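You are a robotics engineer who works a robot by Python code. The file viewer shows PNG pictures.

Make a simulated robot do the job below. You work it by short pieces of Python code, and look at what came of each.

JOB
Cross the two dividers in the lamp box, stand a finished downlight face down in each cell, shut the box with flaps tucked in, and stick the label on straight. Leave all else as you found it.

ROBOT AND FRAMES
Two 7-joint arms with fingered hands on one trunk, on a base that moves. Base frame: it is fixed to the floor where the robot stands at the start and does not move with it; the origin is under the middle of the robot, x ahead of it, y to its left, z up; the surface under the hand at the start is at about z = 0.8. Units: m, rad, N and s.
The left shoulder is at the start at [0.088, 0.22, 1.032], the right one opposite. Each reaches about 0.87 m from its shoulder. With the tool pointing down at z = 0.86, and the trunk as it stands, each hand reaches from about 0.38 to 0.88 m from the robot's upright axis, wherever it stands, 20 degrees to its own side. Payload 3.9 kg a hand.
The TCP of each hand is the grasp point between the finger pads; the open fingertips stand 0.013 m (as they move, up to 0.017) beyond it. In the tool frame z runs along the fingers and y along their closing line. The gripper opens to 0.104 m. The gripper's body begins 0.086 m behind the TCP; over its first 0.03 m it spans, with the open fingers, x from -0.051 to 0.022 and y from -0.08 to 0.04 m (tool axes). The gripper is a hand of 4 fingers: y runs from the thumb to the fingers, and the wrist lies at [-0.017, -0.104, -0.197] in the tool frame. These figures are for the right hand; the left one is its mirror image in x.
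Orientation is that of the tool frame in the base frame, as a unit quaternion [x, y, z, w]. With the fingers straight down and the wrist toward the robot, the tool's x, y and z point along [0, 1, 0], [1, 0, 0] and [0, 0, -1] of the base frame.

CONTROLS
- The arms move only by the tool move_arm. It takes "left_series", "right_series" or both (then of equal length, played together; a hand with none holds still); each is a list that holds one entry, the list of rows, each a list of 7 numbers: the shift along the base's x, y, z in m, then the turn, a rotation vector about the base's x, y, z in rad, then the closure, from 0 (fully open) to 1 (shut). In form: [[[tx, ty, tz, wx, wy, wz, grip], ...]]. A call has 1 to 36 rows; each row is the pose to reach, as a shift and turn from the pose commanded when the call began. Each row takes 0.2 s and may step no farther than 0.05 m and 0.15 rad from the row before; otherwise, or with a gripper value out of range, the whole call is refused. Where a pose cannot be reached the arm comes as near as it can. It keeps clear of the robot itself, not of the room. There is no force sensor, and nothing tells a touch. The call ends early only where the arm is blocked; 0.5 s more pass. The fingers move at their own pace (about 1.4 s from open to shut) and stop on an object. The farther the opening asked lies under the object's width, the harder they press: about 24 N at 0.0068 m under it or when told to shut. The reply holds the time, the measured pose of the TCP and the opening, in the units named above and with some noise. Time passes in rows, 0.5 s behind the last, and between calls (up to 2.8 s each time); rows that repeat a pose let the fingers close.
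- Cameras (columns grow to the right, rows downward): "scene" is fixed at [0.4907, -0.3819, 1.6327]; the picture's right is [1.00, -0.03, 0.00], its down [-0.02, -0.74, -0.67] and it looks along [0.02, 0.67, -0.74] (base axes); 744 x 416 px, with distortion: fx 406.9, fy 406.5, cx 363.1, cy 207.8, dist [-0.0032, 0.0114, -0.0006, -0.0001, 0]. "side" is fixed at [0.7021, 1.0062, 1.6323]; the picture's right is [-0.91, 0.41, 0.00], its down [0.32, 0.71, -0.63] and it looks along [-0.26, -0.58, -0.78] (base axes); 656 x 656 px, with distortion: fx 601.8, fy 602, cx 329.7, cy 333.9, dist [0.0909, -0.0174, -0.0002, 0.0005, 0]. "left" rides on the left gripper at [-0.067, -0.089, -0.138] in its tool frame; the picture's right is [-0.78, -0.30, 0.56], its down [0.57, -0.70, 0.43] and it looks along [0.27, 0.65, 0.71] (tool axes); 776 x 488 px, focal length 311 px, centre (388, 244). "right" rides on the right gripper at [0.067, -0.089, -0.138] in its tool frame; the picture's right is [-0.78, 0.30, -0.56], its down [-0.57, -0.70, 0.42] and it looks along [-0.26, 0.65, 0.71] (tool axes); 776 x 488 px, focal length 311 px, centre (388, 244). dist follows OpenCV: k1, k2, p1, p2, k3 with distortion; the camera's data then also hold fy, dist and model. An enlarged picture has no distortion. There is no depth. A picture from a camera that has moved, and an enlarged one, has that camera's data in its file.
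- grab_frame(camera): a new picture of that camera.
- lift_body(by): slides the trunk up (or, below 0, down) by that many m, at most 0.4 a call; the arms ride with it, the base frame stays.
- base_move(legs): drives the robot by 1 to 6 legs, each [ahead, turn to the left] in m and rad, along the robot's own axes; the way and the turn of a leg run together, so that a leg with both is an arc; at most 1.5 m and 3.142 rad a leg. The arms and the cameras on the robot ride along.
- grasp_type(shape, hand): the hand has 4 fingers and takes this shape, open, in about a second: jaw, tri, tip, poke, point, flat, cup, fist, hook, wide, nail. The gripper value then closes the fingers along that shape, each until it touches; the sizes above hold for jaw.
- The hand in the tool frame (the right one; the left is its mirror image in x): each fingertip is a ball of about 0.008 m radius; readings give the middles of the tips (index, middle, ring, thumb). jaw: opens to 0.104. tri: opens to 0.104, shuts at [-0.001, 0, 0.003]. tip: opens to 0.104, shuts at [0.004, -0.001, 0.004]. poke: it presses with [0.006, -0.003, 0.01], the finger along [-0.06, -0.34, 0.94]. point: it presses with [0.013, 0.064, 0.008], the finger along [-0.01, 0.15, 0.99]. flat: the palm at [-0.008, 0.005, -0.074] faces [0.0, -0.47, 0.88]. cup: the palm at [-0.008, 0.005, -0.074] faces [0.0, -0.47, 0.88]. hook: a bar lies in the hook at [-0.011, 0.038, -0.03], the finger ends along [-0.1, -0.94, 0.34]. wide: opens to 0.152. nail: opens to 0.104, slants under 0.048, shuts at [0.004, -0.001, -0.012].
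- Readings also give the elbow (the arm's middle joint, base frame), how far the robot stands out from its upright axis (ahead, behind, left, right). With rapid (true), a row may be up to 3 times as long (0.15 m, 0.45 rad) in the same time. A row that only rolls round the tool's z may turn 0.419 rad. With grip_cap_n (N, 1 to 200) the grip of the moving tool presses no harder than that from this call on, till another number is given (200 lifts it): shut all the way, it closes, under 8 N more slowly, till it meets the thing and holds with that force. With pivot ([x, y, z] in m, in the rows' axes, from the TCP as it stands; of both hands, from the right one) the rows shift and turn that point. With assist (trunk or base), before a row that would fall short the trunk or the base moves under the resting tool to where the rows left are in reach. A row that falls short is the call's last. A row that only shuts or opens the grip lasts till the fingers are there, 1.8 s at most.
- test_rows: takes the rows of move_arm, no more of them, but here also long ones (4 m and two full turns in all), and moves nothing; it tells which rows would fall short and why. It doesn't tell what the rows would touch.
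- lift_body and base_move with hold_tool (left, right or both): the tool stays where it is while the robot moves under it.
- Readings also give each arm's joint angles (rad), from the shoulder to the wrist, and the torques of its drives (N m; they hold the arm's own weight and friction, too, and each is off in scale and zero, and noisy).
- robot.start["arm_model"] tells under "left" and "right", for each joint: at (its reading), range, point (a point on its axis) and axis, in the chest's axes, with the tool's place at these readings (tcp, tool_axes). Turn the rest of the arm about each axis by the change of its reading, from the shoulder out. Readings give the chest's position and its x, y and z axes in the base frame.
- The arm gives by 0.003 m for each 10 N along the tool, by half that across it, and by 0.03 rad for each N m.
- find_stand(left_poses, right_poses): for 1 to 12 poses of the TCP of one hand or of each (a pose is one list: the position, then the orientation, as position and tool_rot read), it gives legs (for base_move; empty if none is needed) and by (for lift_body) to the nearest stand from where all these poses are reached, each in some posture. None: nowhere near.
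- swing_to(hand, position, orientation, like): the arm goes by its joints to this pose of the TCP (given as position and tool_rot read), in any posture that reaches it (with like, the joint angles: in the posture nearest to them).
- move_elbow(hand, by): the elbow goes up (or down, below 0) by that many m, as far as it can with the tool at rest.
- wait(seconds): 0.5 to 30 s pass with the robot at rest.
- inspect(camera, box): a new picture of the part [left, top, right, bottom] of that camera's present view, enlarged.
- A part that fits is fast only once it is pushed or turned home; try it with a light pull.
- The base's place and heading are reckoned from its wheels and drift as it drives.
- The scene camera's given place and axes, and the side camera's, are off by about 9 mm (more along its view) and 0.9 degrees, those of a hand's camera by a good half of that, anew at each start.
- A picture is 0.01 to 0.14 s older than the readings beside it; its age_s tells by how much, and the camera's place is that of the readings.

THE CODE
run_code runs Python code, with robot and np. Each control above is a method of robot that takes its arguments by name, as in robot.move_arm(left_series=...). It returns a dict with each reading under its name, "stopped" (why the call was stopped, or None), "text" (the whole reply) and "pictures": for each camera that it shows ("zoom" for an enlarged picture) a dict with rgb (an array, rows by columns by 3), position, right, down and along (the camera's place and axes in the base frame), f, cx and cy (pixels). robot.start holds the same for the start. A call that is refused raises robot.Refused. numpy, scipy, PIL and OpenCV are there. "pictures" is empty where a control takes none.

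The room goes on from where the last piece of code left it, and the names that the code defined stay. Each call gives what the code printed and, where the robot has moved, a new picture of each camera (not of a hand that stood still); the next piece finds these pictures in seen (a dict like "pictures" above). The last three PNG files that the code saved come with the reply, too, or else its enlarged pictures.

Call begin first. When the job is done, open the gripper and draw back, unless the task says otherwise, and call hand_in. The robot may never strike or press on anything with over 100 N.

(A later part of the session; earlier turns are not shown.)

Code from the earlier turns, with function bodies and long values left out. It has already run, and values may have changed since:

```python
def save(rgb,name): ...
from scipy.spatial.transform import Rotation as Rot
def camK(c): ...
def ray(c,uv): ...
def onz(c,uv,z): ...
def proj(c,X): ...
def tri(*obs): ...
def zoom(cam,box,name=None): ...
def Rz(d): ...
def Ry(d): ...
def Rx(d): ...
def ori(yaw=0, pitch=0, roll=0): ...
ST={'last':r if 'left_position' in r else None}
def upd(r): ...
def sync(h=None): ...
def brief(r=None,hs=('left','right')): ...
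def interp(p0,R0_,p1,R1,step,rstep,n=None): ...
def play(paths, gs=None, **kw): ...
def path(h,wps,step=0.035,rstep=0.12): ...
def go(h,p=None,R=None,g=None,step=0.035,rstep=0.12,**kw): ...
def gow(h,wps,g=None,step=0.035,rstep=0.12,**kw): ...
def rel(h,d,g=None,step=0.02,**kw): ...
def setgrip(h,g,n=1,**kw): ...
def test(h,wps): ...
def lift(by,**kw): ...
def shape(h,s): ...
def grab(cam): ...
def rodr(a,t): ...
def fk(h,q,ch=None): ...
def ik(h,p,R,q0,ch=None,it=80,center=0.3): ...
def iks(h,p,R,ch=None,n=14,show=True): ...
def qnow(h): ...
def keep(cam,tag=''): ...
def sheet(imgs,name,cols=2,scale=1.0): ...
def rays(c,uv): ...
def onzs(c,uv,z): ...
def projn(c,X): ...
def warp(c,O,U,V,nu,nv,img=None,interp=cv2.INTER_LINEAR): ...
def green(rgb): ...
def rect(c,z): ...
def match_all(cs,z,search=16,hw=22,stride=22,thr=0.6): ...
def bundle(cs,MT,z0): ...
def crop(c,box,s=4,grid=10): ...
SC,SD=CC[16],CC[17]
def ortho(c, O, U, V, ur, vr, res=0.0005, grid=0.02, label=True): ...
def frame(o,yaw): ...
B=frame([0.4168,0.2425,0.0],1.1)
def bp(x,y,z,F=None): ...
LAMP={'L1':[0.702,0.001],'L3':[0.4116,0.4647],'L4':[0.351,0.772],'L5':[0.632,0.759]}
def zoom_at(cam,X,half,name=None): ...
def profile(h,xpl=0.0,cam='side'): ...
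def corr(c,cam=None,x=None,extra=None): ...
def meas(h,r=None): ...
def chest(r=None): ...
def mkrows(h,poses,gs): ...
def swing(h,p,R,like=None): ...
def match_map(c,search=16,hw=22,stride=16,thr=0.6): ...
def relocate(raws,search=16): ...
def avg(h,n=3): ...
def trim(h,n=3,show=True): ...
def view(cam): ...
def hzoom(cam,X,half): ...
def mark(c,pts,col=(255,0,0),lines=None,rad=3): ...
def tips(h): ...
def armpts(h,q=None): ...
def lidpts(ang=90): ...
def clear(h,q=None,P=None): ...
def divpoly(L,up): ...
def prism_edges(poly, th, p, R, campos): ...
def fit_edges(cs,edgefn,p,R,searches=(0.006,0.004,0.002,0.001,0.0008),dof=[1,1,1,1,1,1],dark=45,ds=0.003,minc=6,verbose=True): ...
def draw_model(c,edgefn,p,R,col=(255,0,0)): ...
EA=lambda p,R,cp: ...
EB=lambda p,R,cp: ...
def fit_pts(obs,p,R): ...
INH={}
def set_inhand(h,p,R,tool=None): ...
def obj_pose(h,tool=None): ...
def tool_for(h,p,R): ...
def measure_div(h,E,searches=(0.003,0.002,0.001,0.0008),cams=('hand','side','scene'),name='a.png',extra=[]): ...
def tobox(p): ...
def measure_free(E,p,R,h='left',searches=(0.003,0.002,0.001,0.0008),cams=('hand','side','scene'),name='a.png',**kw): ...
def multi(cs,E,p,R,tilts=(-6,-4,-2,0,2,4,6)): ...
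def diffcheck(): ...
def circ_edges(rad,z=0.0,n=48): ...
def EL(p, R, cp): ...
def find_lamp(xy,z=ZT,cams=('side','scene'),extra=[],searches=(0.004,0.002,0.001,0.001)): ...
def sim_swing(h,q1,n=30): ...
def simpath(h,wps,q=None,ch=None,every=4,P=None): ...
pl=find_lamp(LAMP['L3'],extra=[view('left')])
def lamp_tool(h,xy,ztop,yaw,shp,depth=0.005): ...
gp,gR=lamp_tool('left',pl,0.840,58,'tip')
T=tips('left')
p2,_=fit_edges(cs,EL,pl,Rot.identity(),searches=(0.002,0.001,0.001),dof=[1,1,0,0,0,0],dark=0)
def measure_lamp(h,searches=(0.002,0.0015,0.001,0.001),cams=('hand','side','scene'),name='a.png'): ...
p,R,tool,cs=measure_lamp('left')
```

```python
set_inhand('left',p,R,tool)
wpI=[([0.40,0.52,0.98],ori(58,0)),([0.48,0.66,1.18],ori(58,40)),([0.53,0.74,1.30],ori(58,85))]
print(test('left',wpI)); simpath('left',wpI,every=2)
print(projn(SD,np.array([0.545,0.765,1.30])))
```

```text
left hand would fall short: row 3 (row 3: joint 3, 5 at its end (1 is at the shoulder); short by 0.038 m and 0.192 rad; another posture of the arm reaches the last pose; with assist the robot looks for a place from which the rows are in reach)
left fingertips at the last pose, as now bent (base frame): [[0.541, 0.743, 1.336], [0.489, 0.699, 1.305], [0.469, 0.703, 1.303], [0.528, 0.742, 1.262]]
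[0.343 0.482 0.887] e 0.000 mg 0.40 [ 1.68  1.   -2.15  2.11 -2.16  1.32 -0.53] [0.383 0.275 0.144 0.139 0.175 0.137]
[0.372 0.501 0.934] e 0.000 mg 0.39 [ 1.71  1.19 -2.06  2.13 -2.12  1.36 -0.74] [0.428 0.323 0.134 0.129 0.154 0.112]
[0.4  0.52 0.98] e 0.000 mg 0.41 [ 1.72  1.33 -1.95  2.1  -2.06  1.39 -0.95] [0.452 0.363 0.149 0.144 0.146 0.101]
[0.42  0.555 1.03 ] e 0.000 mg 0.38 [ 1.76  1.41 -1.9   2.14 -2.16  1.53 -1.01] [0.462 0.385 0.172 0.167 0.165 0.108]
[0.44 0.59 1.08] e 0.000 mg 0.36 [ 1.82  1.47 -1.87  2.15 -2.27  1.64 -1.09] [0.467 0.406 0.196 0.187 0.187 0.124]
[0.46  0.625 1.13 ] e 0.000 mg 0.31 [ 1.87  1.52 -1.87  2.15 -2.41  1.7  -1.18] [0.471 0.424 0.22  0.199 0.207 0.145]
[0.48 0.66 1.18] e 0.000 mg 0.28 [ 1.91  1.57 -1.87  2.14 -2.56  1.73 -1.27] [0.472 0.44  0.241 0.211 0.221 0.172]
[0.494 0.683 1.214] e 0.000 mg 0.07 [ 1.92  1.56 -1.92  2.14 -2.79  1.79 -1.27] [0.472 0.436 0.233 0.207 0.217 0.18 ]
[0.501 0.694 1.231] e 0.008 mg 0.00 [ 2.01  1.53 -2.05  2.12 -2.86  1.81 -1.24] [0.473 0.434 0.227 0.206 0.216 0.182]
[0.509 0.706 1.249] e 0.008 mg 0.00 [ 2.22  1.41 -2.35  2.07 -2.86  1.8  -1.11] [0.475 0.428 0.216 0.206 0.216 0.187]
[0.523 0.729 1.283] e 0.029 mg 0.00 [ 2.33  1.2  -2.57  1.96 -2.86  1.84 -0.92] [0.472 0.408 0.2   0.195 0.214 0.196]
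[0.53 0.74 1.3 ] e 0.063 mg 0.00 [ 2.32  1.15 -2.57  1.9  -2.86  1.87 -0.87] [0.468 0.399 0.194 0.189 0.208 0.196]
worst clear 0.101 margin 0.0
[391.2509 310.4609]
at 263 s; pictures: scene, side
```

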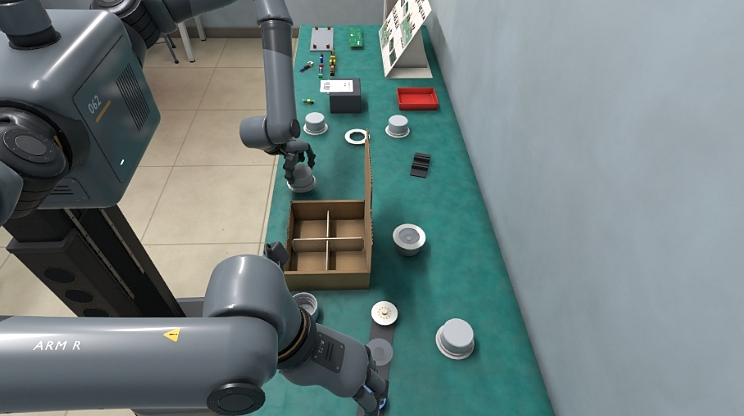

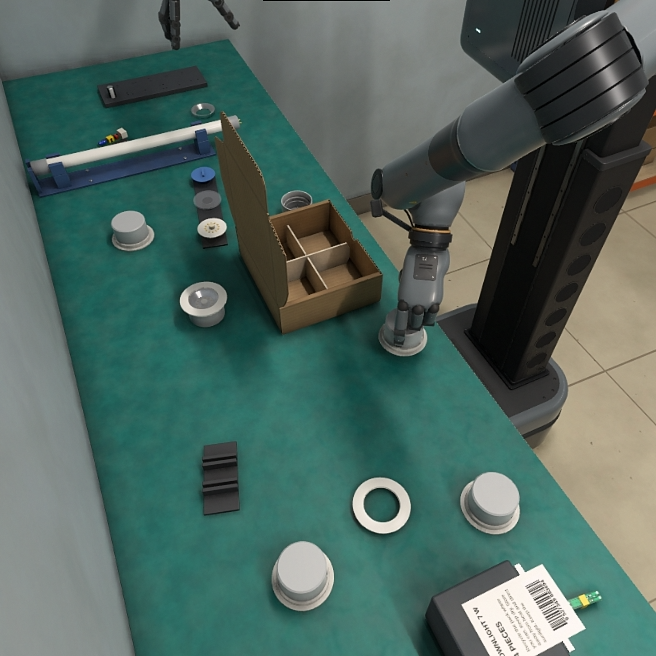

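```python
CAMT={'left':(np.array([-0.067,-0.089,-0.138]),np.array([[-0.78,-0.30,0.56],[0.57,-0.70,0.43],[0.27,0.65,0.71]])),'right':(np.array([0.067,-0.089,-0.138]),np.array([[-0.78,0.30,-0.56],[-0.57,-0.70,0.42],[-0.26,0.65,0.71]]))}
def camfor(h,p,R):
    t,M=CAMT[h]; A=R.apply(M); return dict(position=np.array(p)+R.apply(t),right=A[0],down=A[1],along=A[2],f=311.2,cx=388,cy=244)
LP=np.array([0.38,0.50,1.16])
for yaw,pitch,p in [(45,50,[0.36,0.28,0.98]),(40,60,[0.37,0.28,1.0]),(45,75,[0.37,0.29,1.0]),(30,60,[0.38,0.26,0.99]),(50,40,[0.37,0.29,0.97])]:
    R=ori(yaw,pitch); c=camfor('right',p,R); d=LP-c['position']
    print(yaw,pitch,'px',projn(c,LP).round(),'elev',np.degrees(np.arcsin(d[2]/np.linalg.norm(d))).round(),'cam',c['position'].round(3))
    print(test('right',[([0.38,0.0,1.06],ori(20,20)),(p,R)]).split('\n')[0]); iks('right',p,R,n=8)
print(test('left',[([0.38,0.50,1.195],ori(58,-10))]))
```

```text
45 50 px [345.  28.] elev 25.0 cam [0.197 0.212 1.001]
right hand would fall short: row 2 (row 2: joint 3, 4 at its end (1 is at the shoulder); short by 0.241 m and 0.559 rad; another posture of the arm reaches the last pose; with assist the robot looks for a place from which the rows are in reach)
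right [-0.3   0.52 -0.78  2.18 -0.46 -0.1   0.61] margin 0.33 elbow [-0.05 -0.1   1.01]
right [-0.35  0.45 -0.76  2.26 -0.01 -0.18  0.09] margin 0.25 elbow [-0.06 -0.09  1.01]
right [-0.12  0.75 -0.57  2.22 -2.83  0.12 -2.92] margin 0.04 elbow [ 0.01 -0.17  1.04]
40 60 px [298.  53.] elev 27.0 cam [0.201 0.226 0.992]
right hand would fall short: row 2 (row 2: joint 3, 4 at its end (1 is at the shoulder); short by 0.242 m and 0.646 rad; another posture of the arm reaches the last pose; with assist the robot looks for a place from which the rows are in reach)
right [ 0.32  0.97 -1.21  2.05 -1.6  -0.69  2.29] margin 0.46 elbow [ 0.12 -0.19  1.09]
right [-0.47  0.23 -0.65  2.07 -0.82  0.19  0.75] margin 0.45 elbow [-0.1  -0.02  1.  ]
right [-0.44  0.33 -0.74  2.23  0.09 -0.   -0.13] margin 0.28 elbow [-0.09 -0.05  1.  ]
right [ 0.44  1.04 -1.25  2.42  2.    0.79 -1.32] margin 0.10 elbow [ 0.14 -0.2   1.12]
45 75 px [286. 118.] elev 33.0 cam [0.212 0.227 0.95 ]
right hand would fall short: row 2 (row 2: joint 3, 4 at its end (1 is at the shoulder); short by 0.253 m and 0.89 rad; another posture of the arm reaches the last pose; with assist the robot looks for a place from which the rows are in reach)
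right [-0.39  0.25 -0.69  1.94 -0.31  0.49  0.3 ] margin 0.58 elbow [-0.08 -0.03  0.99]
right [-0.29  0.44 -0.8   2.04  0.21  0.43 -0.12] margin 0.47 elbow [-0.05 -0.08  1.  ]
right [ 0.68  0.92 -1.59  1.84 -1.77 -1.1   2.61] margin 0.39 elbow [ 0.2  -0.17  1.12]
right [-0.52  0.03 -0.34  2.16  1.99 -0.64 -1.95] margin 0.35 elbow [-0.11  0.03  1.  ]
30 60 px [261. -14.] elev 29.0 cam [0.204 0.236 0.982]
right hand would fall short: row 2 (row 2: joint 3, 4 at its end (1 is at the shoulder); short by 0.231 m and 0.628 rad; another posture of the arm reaches the last pose; with assist the robot looks for a place from which the rows are in reach)
right [ 0.16  0.88 -1.12  2.03 -1.57 -0.76  2.13] margin 0.48 elbow [ 0.08 -0.18  1.07]
right [-0.58  0.13 -0.71  2.16 -0.18  0.07 -0.05] margin 0.35 elbow [-0.13  0.01  1.01]
right [ 2.12 -0.4  -2.55  2.1  -2.75  2.01  0.13] margin 0.00 elbow [0.22 0.25 1.32]
50 40 px [387. -15.] elev 23.0 cam [0.218 0.213 1.019]
right hand would fall short: row 2 (row 2: joint 3, 4 at its end (1 is at the shoulder); short by 0.241 m and 0.489 rad; another posture of the arm reaches the last pose; with assist the robot looks for a place from which the rows are in reach)
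right [ 0.26  0.94 -1.1   2.13 -0.82 -0.33  1.52] margin 0.38 elbow [ 0.11 -0.19  1.08]
right [-0.01  0.73 -0.91  2.21 -0.29 -0.33  0.73] margin 0.30 elbow [ 0.04 -0.15  1.03]
right [-0.26  0.38 -0.7   2.31  0.32 -0.53 -0.19] margin 0.20 elbow [-0.04 -0.07  0.99]
right [ 0.17  0.89 -0.7   2.21 -2.77  0.32 -2.74] margin 0.09 elbow [ 0.09 -0.19  1.08]
every row is in reach
left fingertips at the last pose, as now bent (base frame): [[0.406, 0.525, 1.186], [0.375, 0.514, 1.254], [0.358, 0.524, 1.261], [0.359, 0.469, 1.2]]
at 263 s; pictures: scene, side
```

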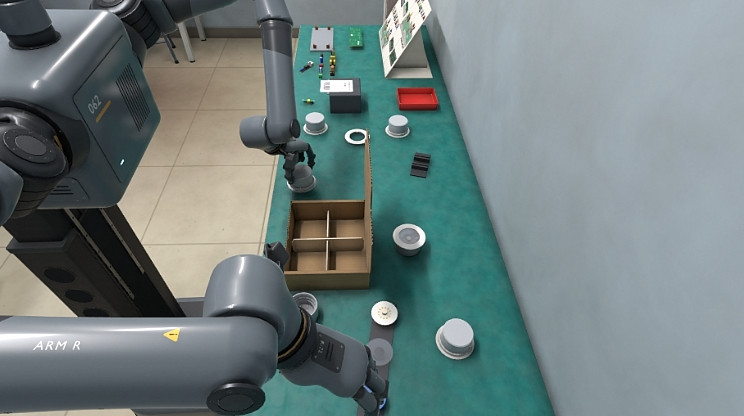

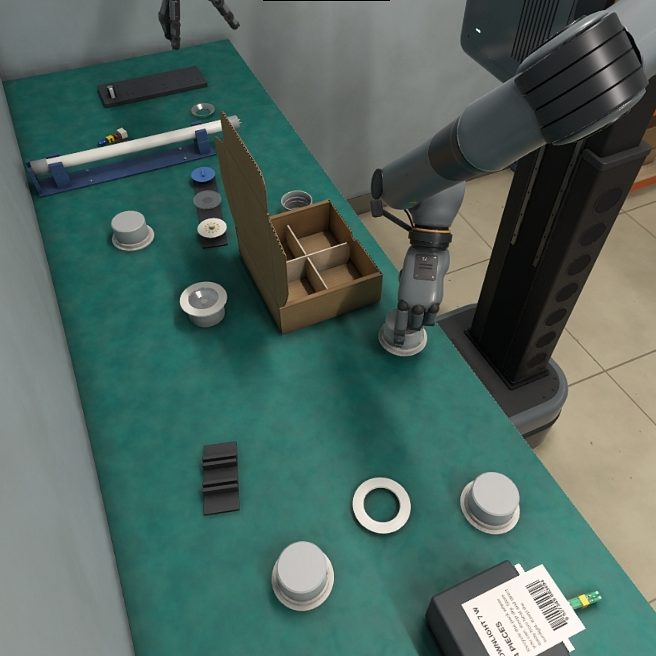

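```python
PR0,RR0=[0.36,-0.22,1.14],ori(10,15)
print(test('right',[([0.40,-0.22,1.14],ori(-10,-10))]).split('\n')[0])
go('right',[0.40,-0.22,1.14],ori(-10,-10))
o=iks('right',PR0,RR0)
for q,mg,pts in o: sim_swing('right',q)
print(qnow('right'))
```

```text
every row is in reach
right [-0.43  0.85  0.94  1.99 -1.69  1.32  2.74] margin 0.26 elbow [-0.06 -0.21  1.11]
right [-0.45  0.82  0.89  2.36  1.32 -1.32 -0.05] margin 0.15 elbow [-0.07 -0.21  1.1 ]
right [2.38 0.46 2.22 2.38 1.88 1.41 0.67] margin 0.13 elbow [0.24 0.03 1.5 ]
range [ 0.36   -0.2229  1.1344  0.221 ] [ 0.511  -0.0011  1.1663  0.419 ]
range [ 0.36   -0.2229  1.14    0.253 ] [0.5815 0.0728 1.4159 0.419 ]
range [-0.2938 -0.3682  1.1236  0.347 ] [0.4512 0.1972 1.6224 0.46  ]
[ 1.028  2.206 -1.213  1.833 -1.196  0.929 -3.023]
at 264 s; pictures: scene, right, side
```

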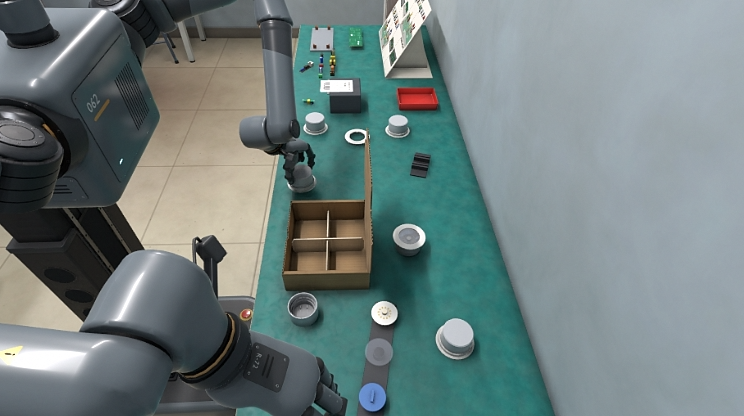

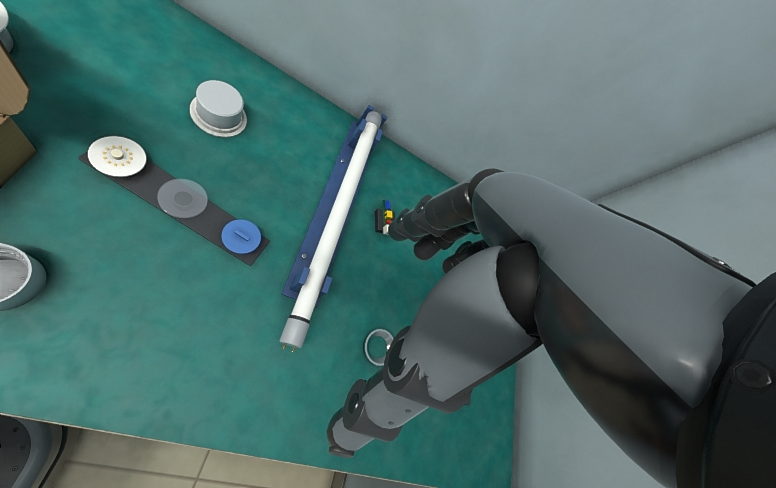

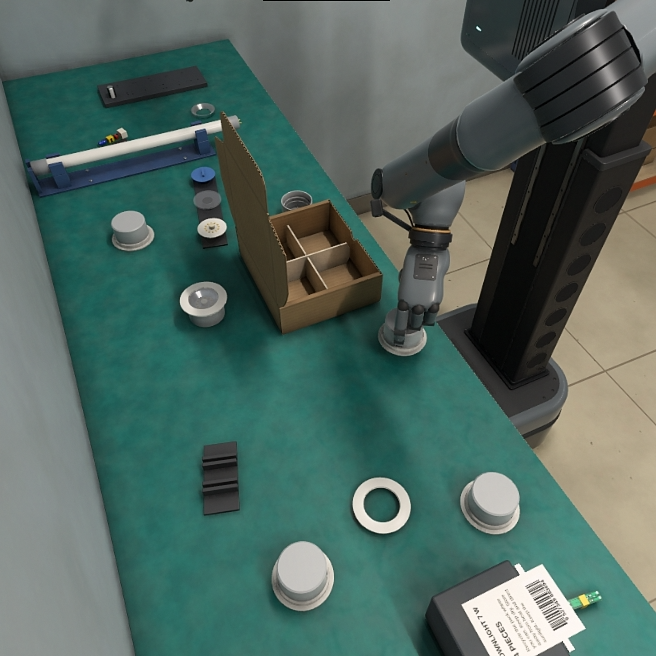

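```python
swing('right',[0.40,-0.22,1.14],ori(10,15),like=[-0.1,0.9,0.4,2.2,1.2,-1.3,0.0]); brief(hs=['right'])
PV,RV=np.array([0.37,0.27,1.02]),ori(45,80)
wp=[([0.40,-0.05,1.08],ori(30,45)),([0.37,0.12,1.04],ori(45,70)),(PV,RV)]
print(test('right',wp)); simpath('right',wp,every=3)
print(test('left',[([0.38,0.50,1.0],ori(58,0)),([0.38,0.48,1.22],ori(58,-15))]))
```

```text
right p [ 0.4006 -0.2205  1.1394] err [ 0.0006 -0.0005 -0.0006] rerr [0.003 0.004 0.002] w 0.1034 elb [-0.059 -0.232  1.15 ] q [-0.5   1.02  0.8   2.26  1.34 -1.14  0.02]
t 269.6 stopped None chest [-0.058, 0.241, 1.2671] base [-0.0612, 0.2433, 0.04]
every row is in reach
right fingertips at the last pose, as now bent (base frame): [[0.371, 0.291, 1.078], [0.388, 0.275, 1.078], [0.403, 0.256, 1.079], [0.364, 0.266, 0.961]]
[ 0.4   -0.192  1.13 ] e 0.000 mg 0.17 [-0.5   0.91  0.76  2.34  1.32 -1.08 -0.03] [0.485 0.531 0.417 0.412 0.383 0.38 ]
[ 0.4   -0.107  1.1  ] e 0.000 mg 0.03 [-0.51  0.61  0.59  2.48  1.33 -0.89 -0.32] [0.485 0.511 0.381 0.376 0.322 0.34 ]
[ 0.395 -0.022  1.073] e 0.000 mg 0.00 [-0.54  0.37  0.41  2.51  1.52 -0.78 -0.76] [0.486 0.499 0.349 0.337 0.266 0.308]
[0.38  0.063 1.053] e 0.000 mg 0.05 [-0.58  0.19  0.23  2.46  1.78 -0.81 -1.2 ] [0.486 0.492 0.32  0.295 0.226 0.293]
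[0.37  0.15  1.036] e 0.000 mg 0.16 [-0.59  0.06  0.03  2.35  1.94 -0.86 -1.57] [0.486 0.478 0.281 0.257 0.199 0.285]
[0.37  0.24  1.024] e 0.000 mg 0.29 [-0.57 -0.02 -0.2   2.22  2.   -0.79 -1.86] [0.486 0.464 0.25  0.237 0.193 0.28 ]
[0.37 0.27 1.02] e 0.000 mg 0.35 [-0.55 -0.05 -0.26  2.16  2.04 -0.79 -1.97] [0.486 0.458 0.242 0.235 0.192 0.278]
worst clear 0.192 margin 0.0006902720315355992
every row is in reach
left fingertips at the last pose, as now bent (base frame): [[0.406, 0.504, 1.208], [0.378, 0.499, 1.278], [0.361, 0.509, 1.285], [0.359, 0.449, 1.229]]
at 270 s; pictures: scene, right, side
```

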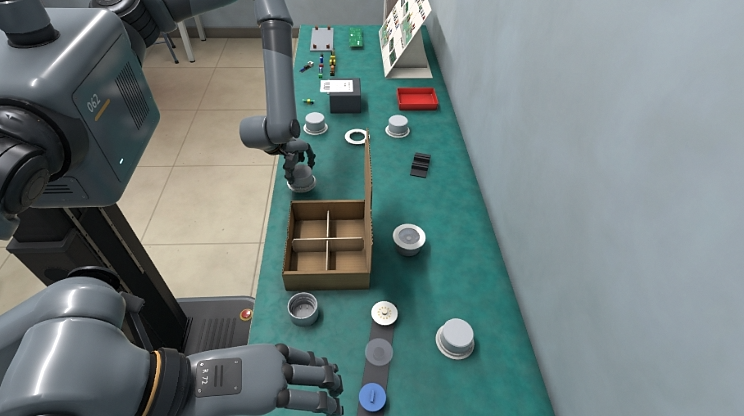

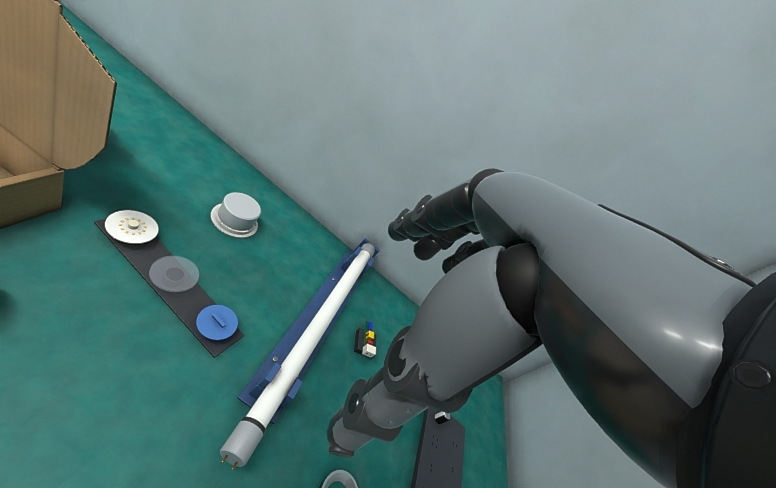

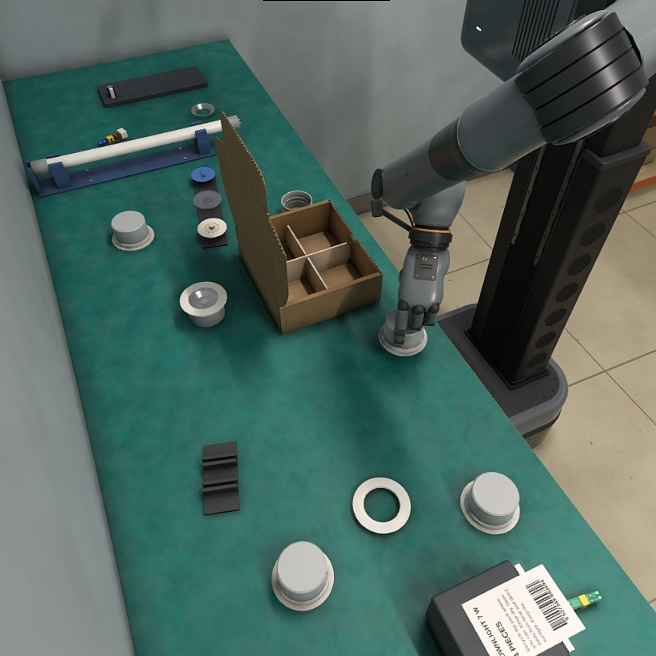

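```python
gow('left',[([0.38,0.50,1.0],ori(58,0)),([0.38,0.48,1.22],ori(58,-15))],step=0.025)
WPV=[([0.43,-0.07,1.06],ori(20,45)),([0.38,0.10,1.02],ori(40,70)),(PV,RV)]
r=gow('right',WPV); brief()
def facecheck(h='left',cam='right',name='a.png'):
    upd(robot.wait(seconds=0.5)); p,R=obj_pose(h); z=hzoom(cam,p,0.055); save(z['rgb'],name); return z
facecheck();
```

```text
left p [0.3793 0.4782 1.222 ] err [-0.0007 -0.0018  0.002 ] rerr [-0.004  0.004  0.001] w 0.0589 elb [0.102 0.696 1.443] q [ 2.33  1.56 -1.98  2.   -1.39  1.62 -1.43]
right p [0.3701 0.2687 1.0194] err [ 0.0001 -0.0013 -0.0006] rerr [ 0.004  0.003 -0.002] w 0.1034 elb [-0.095 -0.005  0.998] q [-0.48  0.13 -0.3   2.14  2.28 -0.66 -2.1 ]
t 276.9 stopped None chest [-0.0593, 0.2417, 1.2677] base [-0.0612, 0.2433, 0.04]
at 277 s; pictures: scene, right, left, side, a.png
```

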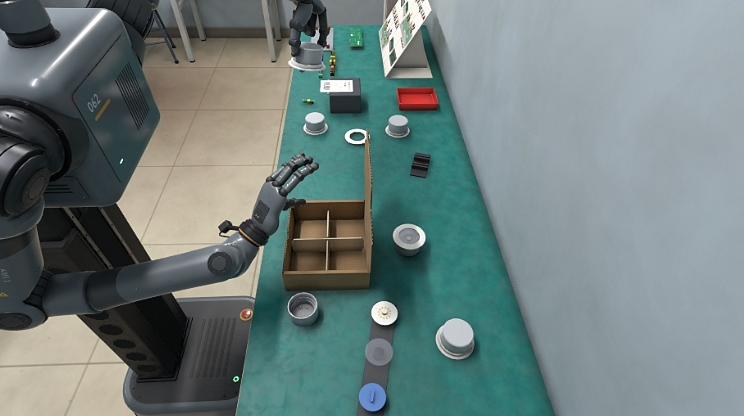

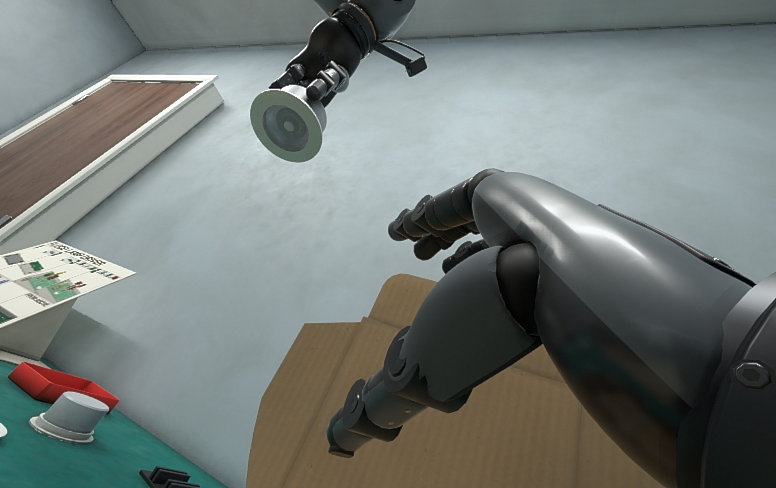

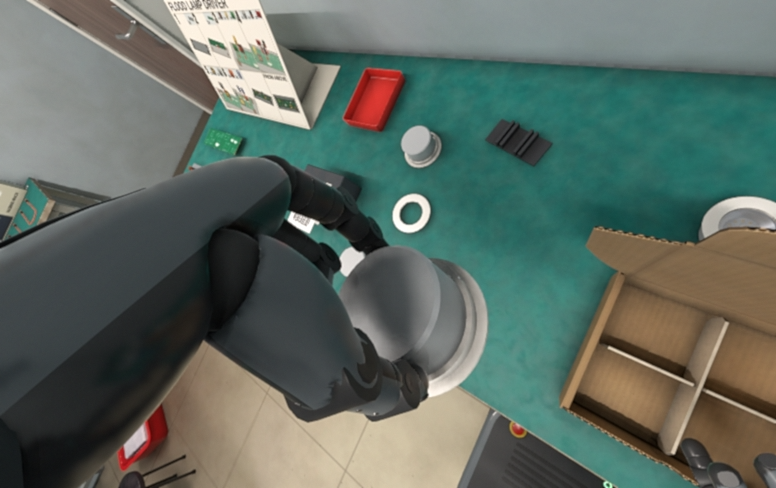

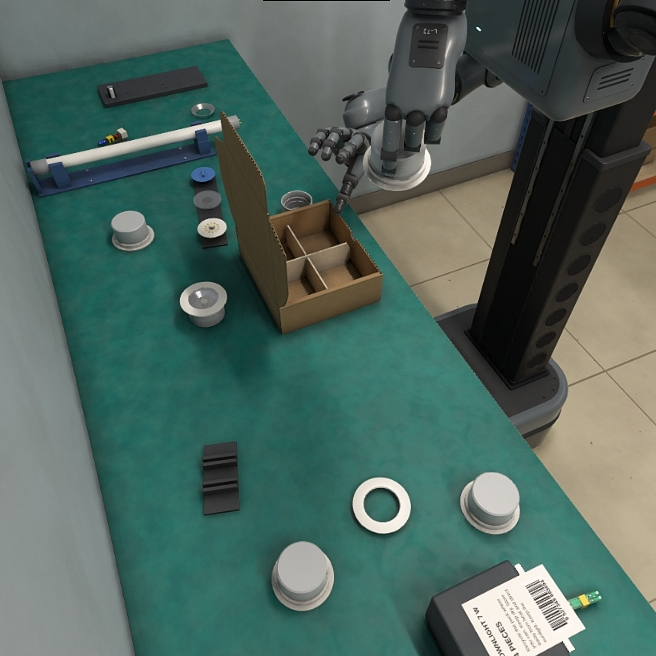

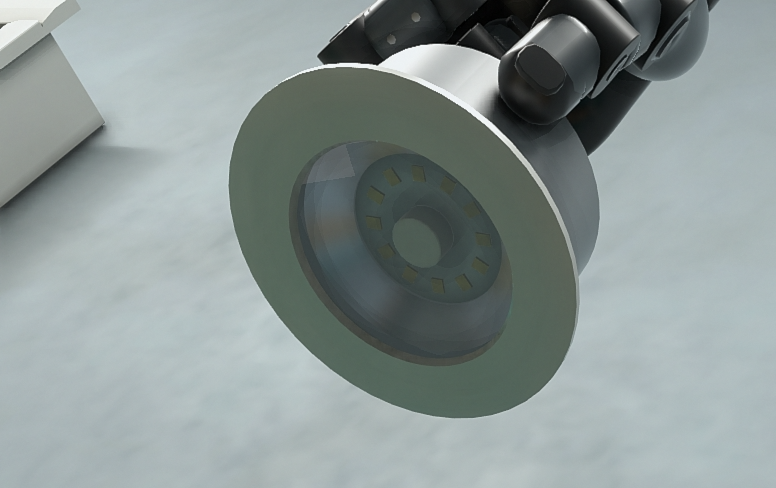

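```python
PARK=([0.40,-0.24,1.12],ori(5,20))
gow('right',[WPV[1],WPV[0],PARK])
go('left',[0.38,0.48,1.0],ori(58,0),step=0.025)
p,R,tool,cs=measure_lamp('left'); set_inhand('left',p,R,tool)
CELL={'BR':(0.049,-0.052),'BL':(0.049,0.051),'FR':(-0.045,-0.052),'FL':(-0.045,0.051)}
def lamp_target(h,cell,z,yaw,dx=0,dy=0):
    ax=INH[h][1].apply([0,0,1]); Rt=ori(yaw,0); Rt=Rot.align_vectors([[0,0,1]],[Rt.apply(ax)])[0]*Rt
    return bp(CELL[cell][0]+dx,CELL[cell][1]+dy,z)-Rt.apply(INH[h][0]),Rt
wp=[lamp_target('left','BR',0.93,59,dx=-0.06,dy=0.15),lamp_target('left','BR',0.91,59,dx=-0.02),lamp_target('left','BR',0.885,59),lamp_target('left','BR',0.802,59)]
print(test('left',wp)); simpath('left',wp,every=3); brief()
```

```text
lamp [0.385  0.4754 0.9672] box [-0.0273  0.2335  0.9672] axis [ 0.0341 -0.0089  0.9994] w 0.0588
every row is in reach
left fingertips at the last pose, as now bent (base frame): [[0.49, 0.222, 0.835], [0.451, 0.202, 0.897], [0.434, 0.21, 0.903], [0.443, 0.163, 0.836]]
[0.384 0.453 0.993] e 0.000 mg 0.40 [ 1.92  1.09 -2.07  2.11 -1.9   1.39 -0.74] [0.426 0.319 0.131 0.126 0.148 0.098]
[0.395 0.371 0.972] e 0.000 mg 0.54 [ 1.8   0.81 -1.92  1.95 -1.86  1.47 -0.62] [0.35  0.242 0.107 0.102 0.124 0.089]
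[0.416 0.284 0.958] e 0.000 mg 0.51 [ 1.79  0.51 -1.87  1.67 -1.77  1.5  -0.6 ] [0.281 0.185 0.084 0.079 0.105 0.07 ]
[0.442 0.195 0.946] e 0.000 mg 0.49 [ 1.78  0.21 -1.84  1.3  -1.7   1.51 -0.69] [0.236 0.159 0.062 0.057 0.081 0.06 ]
[0.462 0.195 0.865] e 0.000 mg 0.48 [ 1.61  0.08 -1.91  1.06 -1.78  1.42 -0.74] [0.197 0.113 0.032 0.027 0.061 0.027]
[0.462 0.195 0.838] e 0.000 mg 0.43 [ 1.55  0.03 -1.92  0.99 -1.82  1.4  -0.75] [0.188 0.105 0.032 0.027 0.061 0.027]
worst clear 0.027 margin 0.398675217977277
left p [0.3817 0.4788 1.003 ] err [ 0.0017 -0.0012  0.003 ] rerr [-0.009  0.005  0.004] w 0.0588 elb [0.208 0.642 1.423] q [ 2.    1.17 -2.16  2.15 -1.89  1.33 -0.8 ]
right p [ 0.4006 -0.2394  1.1216] err [0.0006 0.0006 0.0016] rerr [ 0.001 -0.004  0.003] w 0.1035 elb [-0.094 -0.224  1.155] q [-0.63  0.98  0.78  2.28  1.25 -0.93  0.06]
t 285.5 stopped None chest [-0.0586, 0.2418, 1.2673] base [-0.0611, 0.2433, 0.04]
at 286 s; pictures: scene, right, left, side, a.png
```

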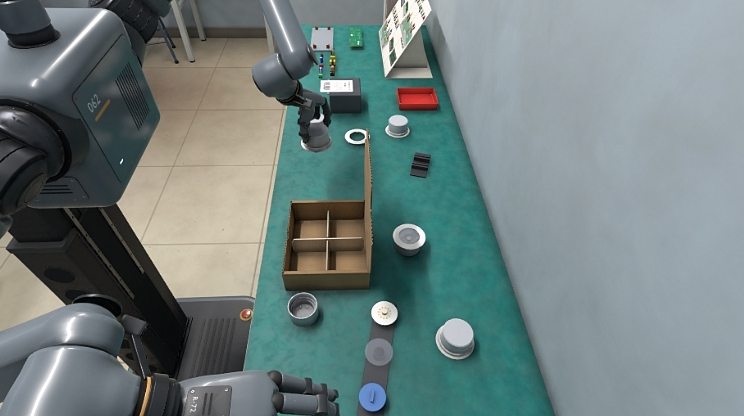

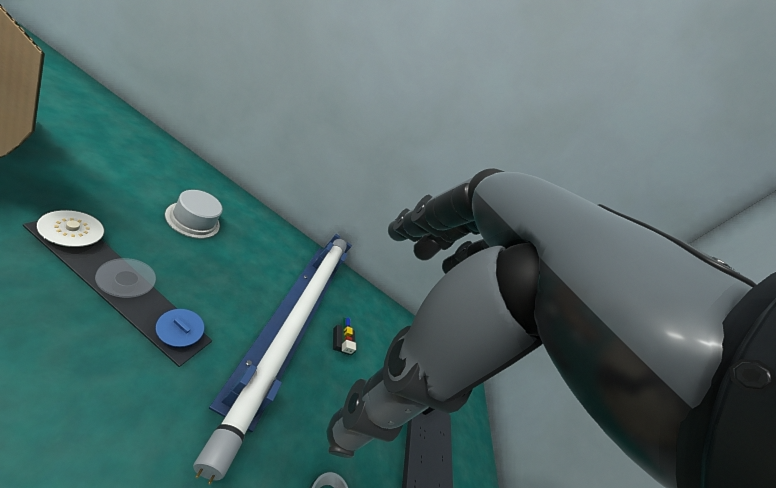

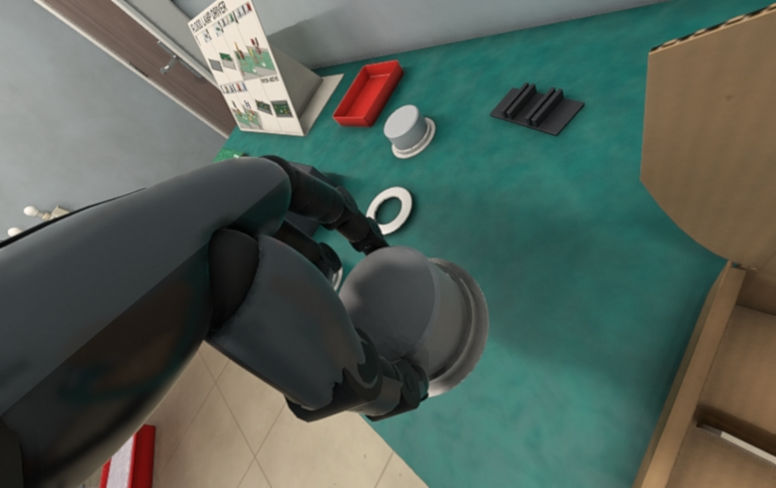

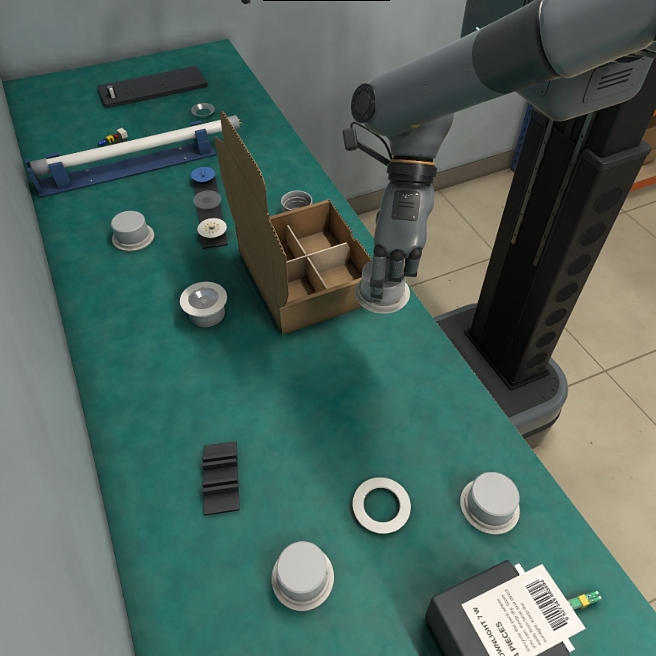

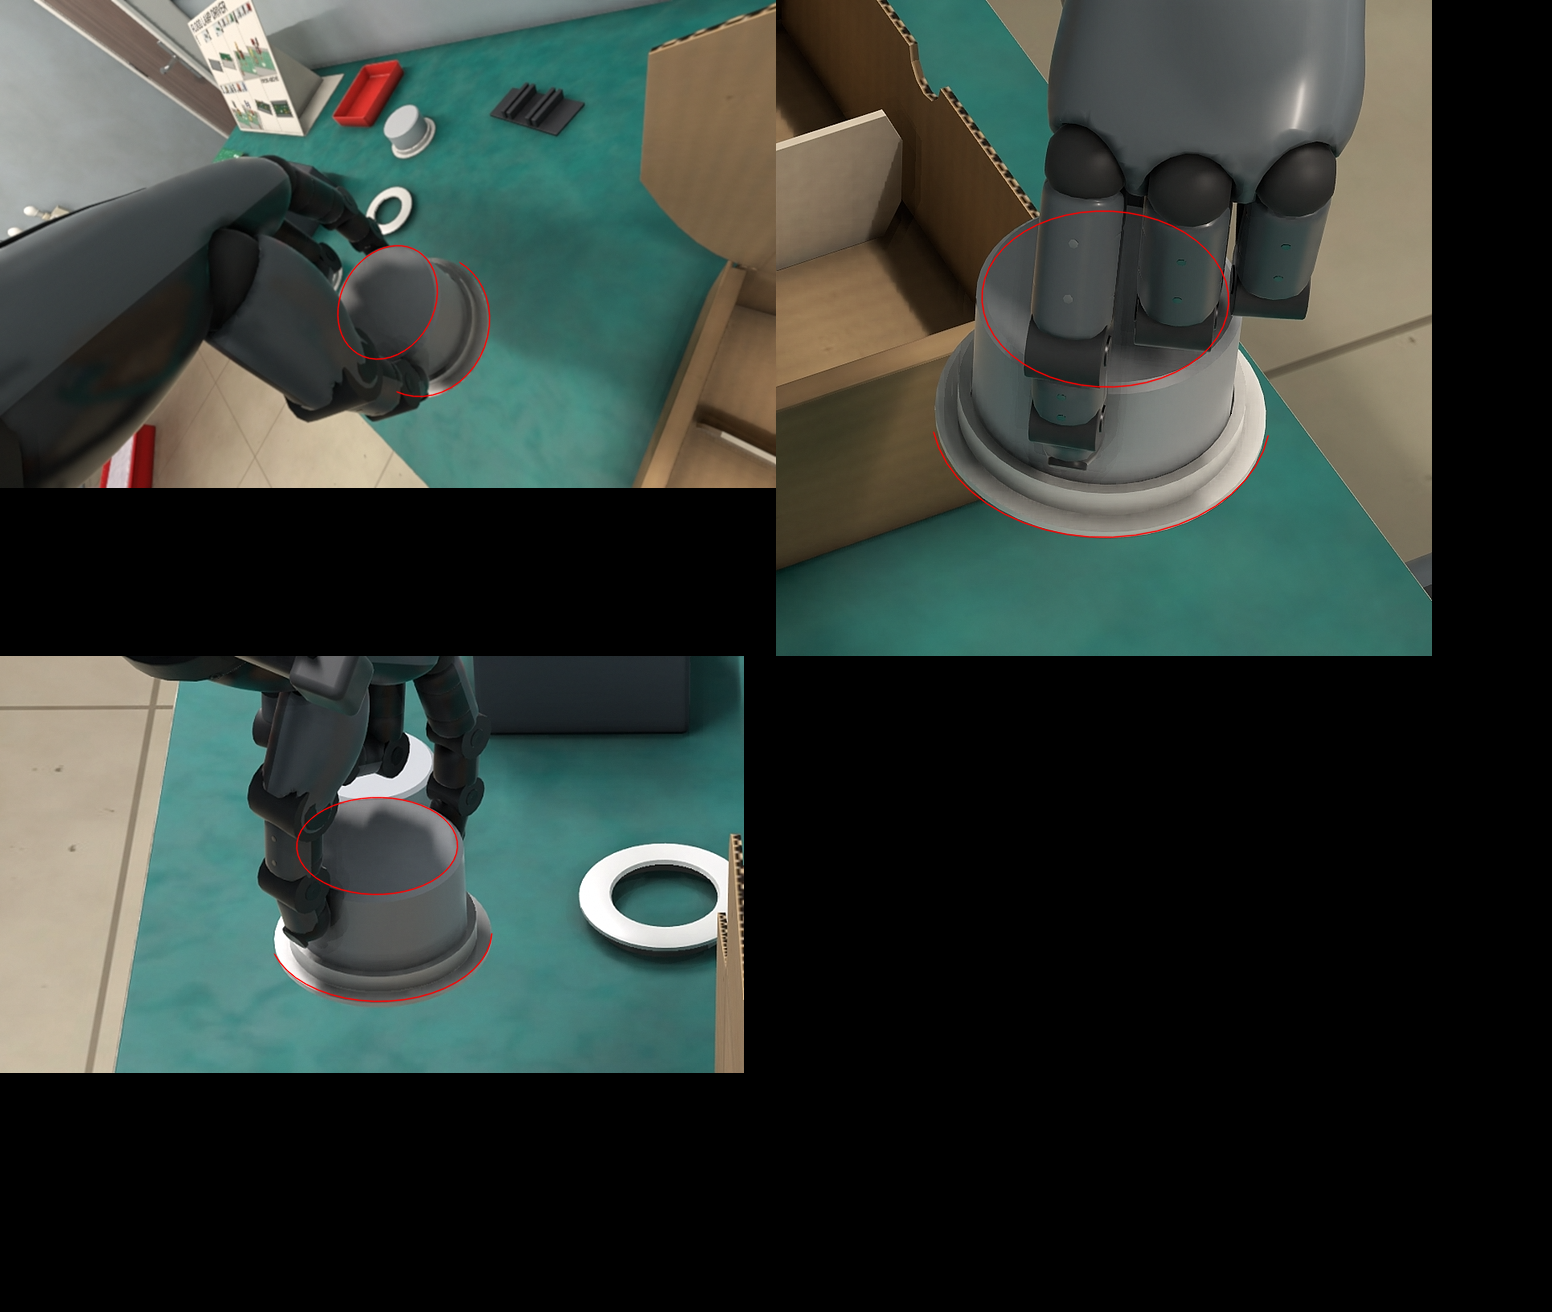

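```python
gow('left',wp[:2],step=0.025); trim('left'); go('left',*lamp_target('left','BR',0.862,59),step=0.01); trim('left'); print(clear('left'))
p,R,tool,cs=measure_lamp('left')
sheet([ortho(c,bp(0,0,0.860),-B['ey'],B['ex'],(-0.03,0.13),(-0.03,0.12),res=0.0003,grid=0.01) for c in cs],'b.png',cols=3)
```

```text
trim left [-1.1  0.   0.6]
trim left [ 1.2 -1.7  1.1]
[0.21  0.128 0.031 0.026 0.06  0.025]
lamp [0.469  0.1935 0.8607] box [ 0.0513 -0.05    0.8607] axis [-0.0196 -0.0017  0.9998] w 0.0587
at 295 s; pictures: scene, left, side, a.png, b.png
```

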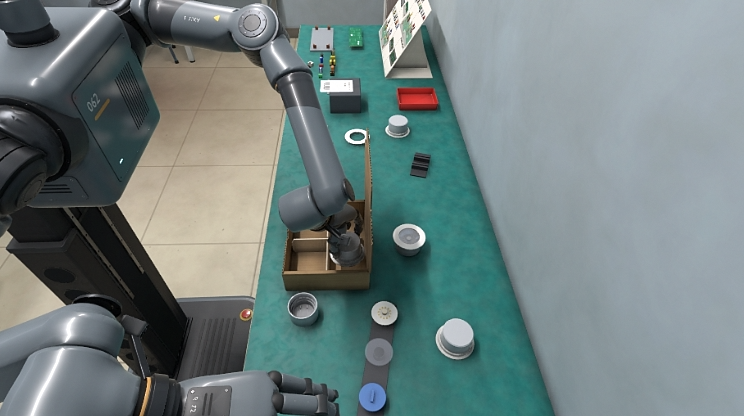

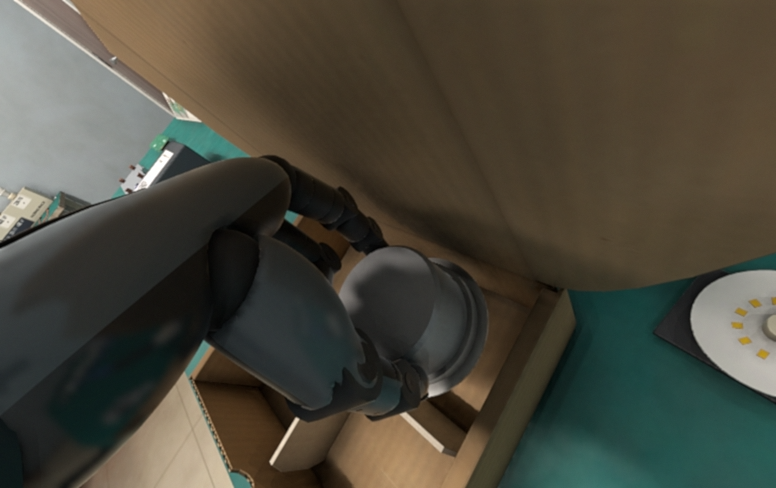

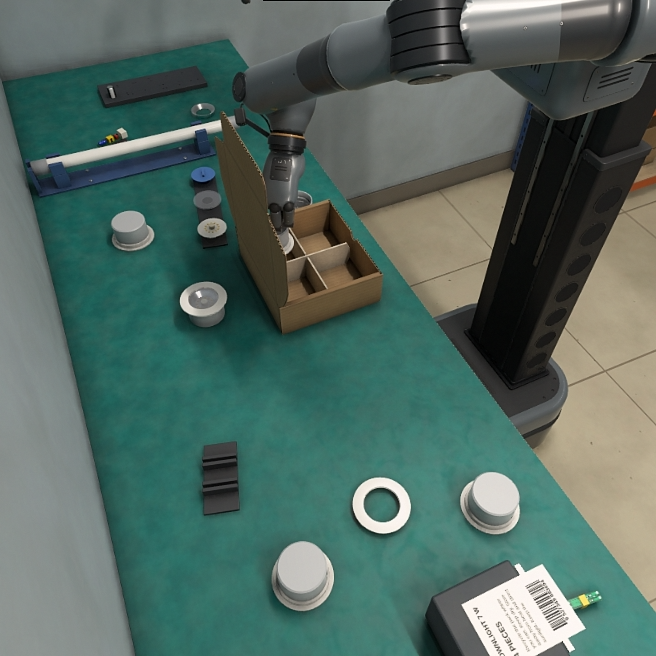

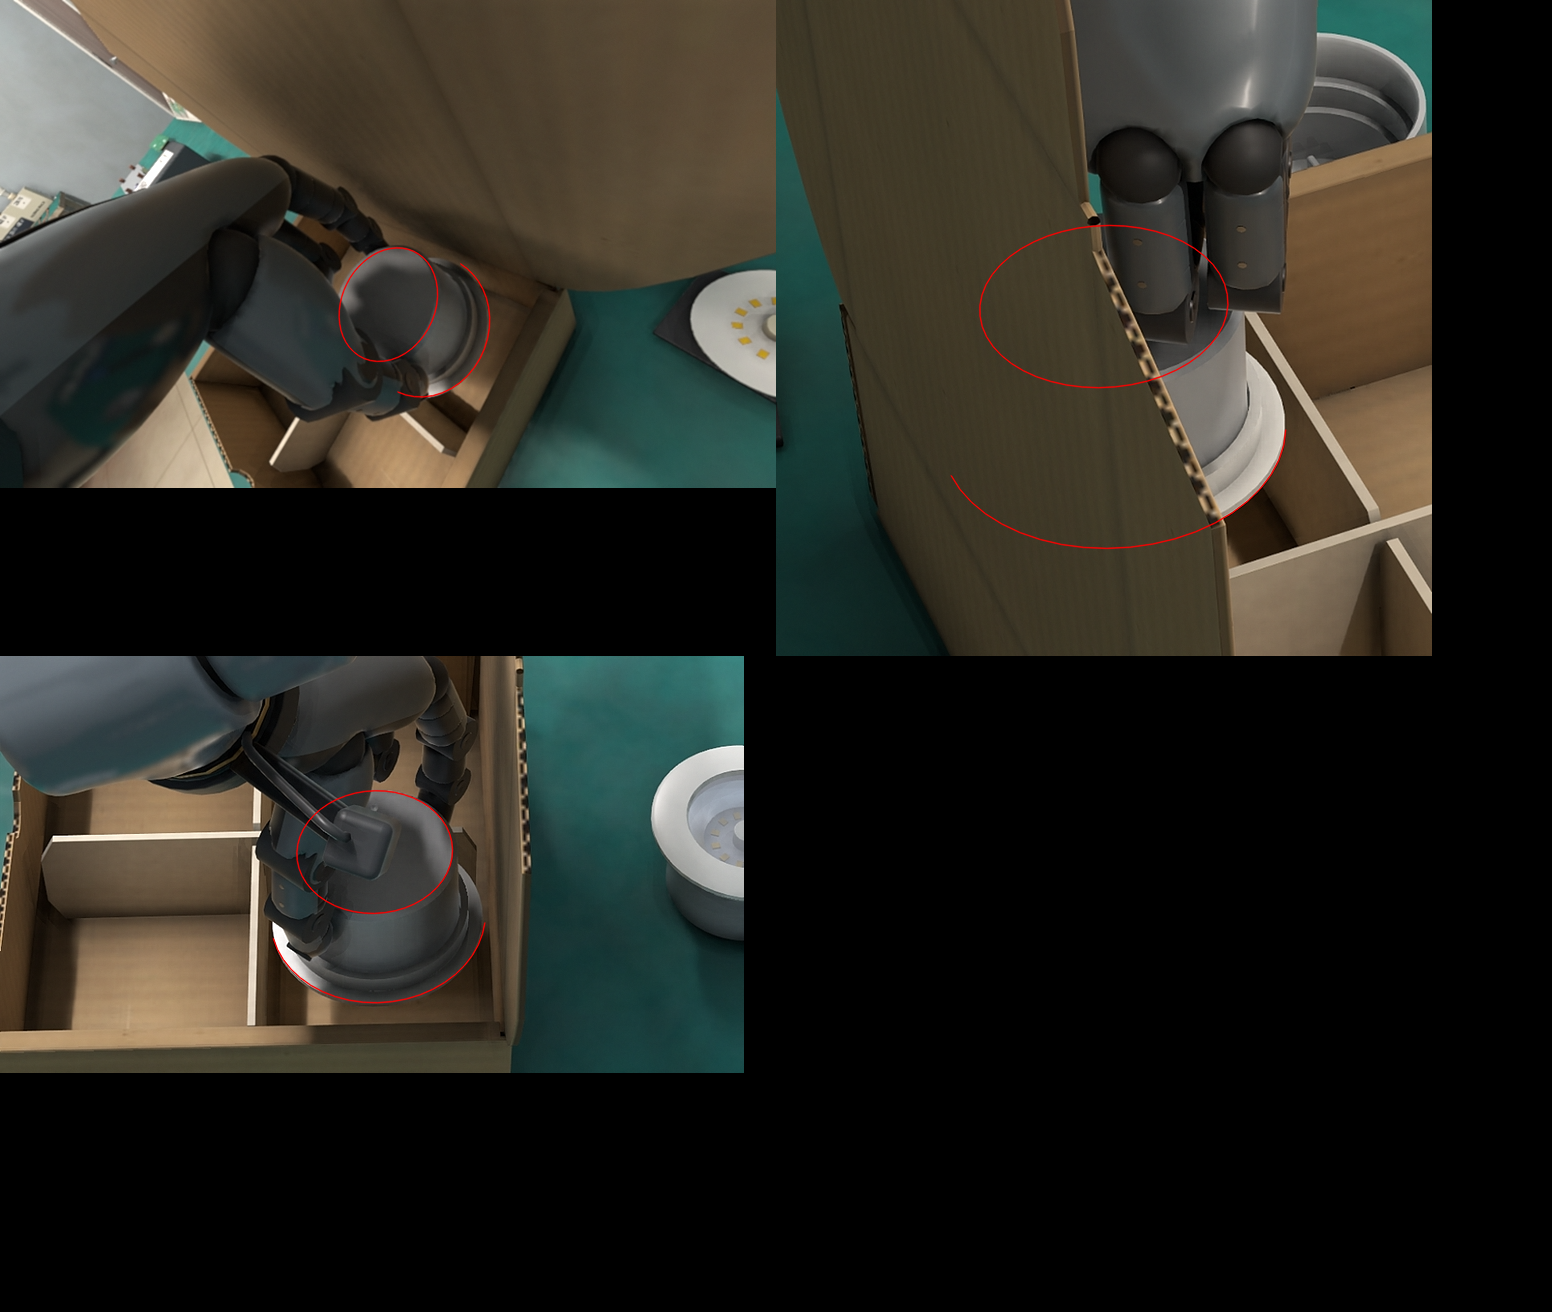

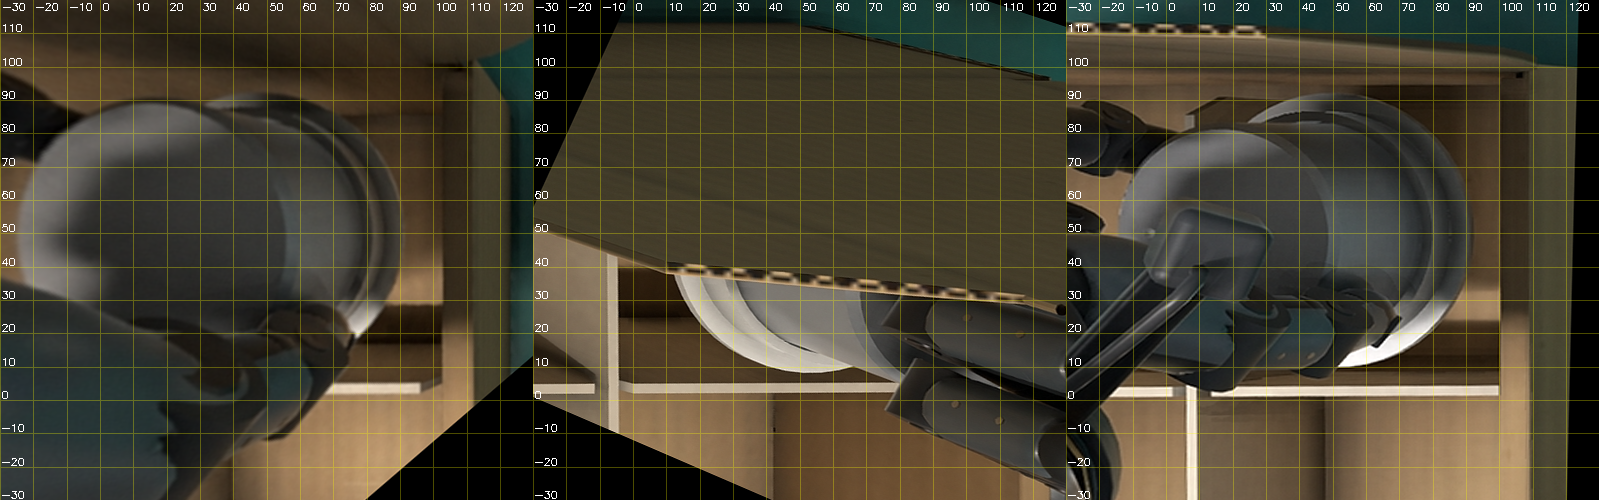

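```python
rel('left',-B['ex']*0.0018-B['ey']*0.002)
rel('left',[0,0,-0.04],step=0.008); trim('left',2); rel('left',[0,0,-0.019],step=0.004); brief(hs=['left'])
p,R,tool,cs=measure_lamp('left',cams=('hand','scene'))
```

```text
trim left [-0.3 -0.8 -1.7]
left p [0.4611 0.193  0.8395] err [ 0.0007 -0.      0.0009] rerr [-0.002  0.004  0.001] w 0.0587 elb [0.297 0.372 1.248] q [ 1.57  0.03 -1.95  0.98 -1.78  1.38 -0.74]
t 300.5 stopped None chest [-0.0591, 0.2421, 1.2681] base [-0.0612, 0.2433, 0.04]
lamp [0.4668 0.1902 0.8079] box [ 0.049  -0.0532  0.8079] axis [-0.0185 -0.0548  0.9983] w 0.0587
at 301 s; pictures: scene, left, side, a.png
```

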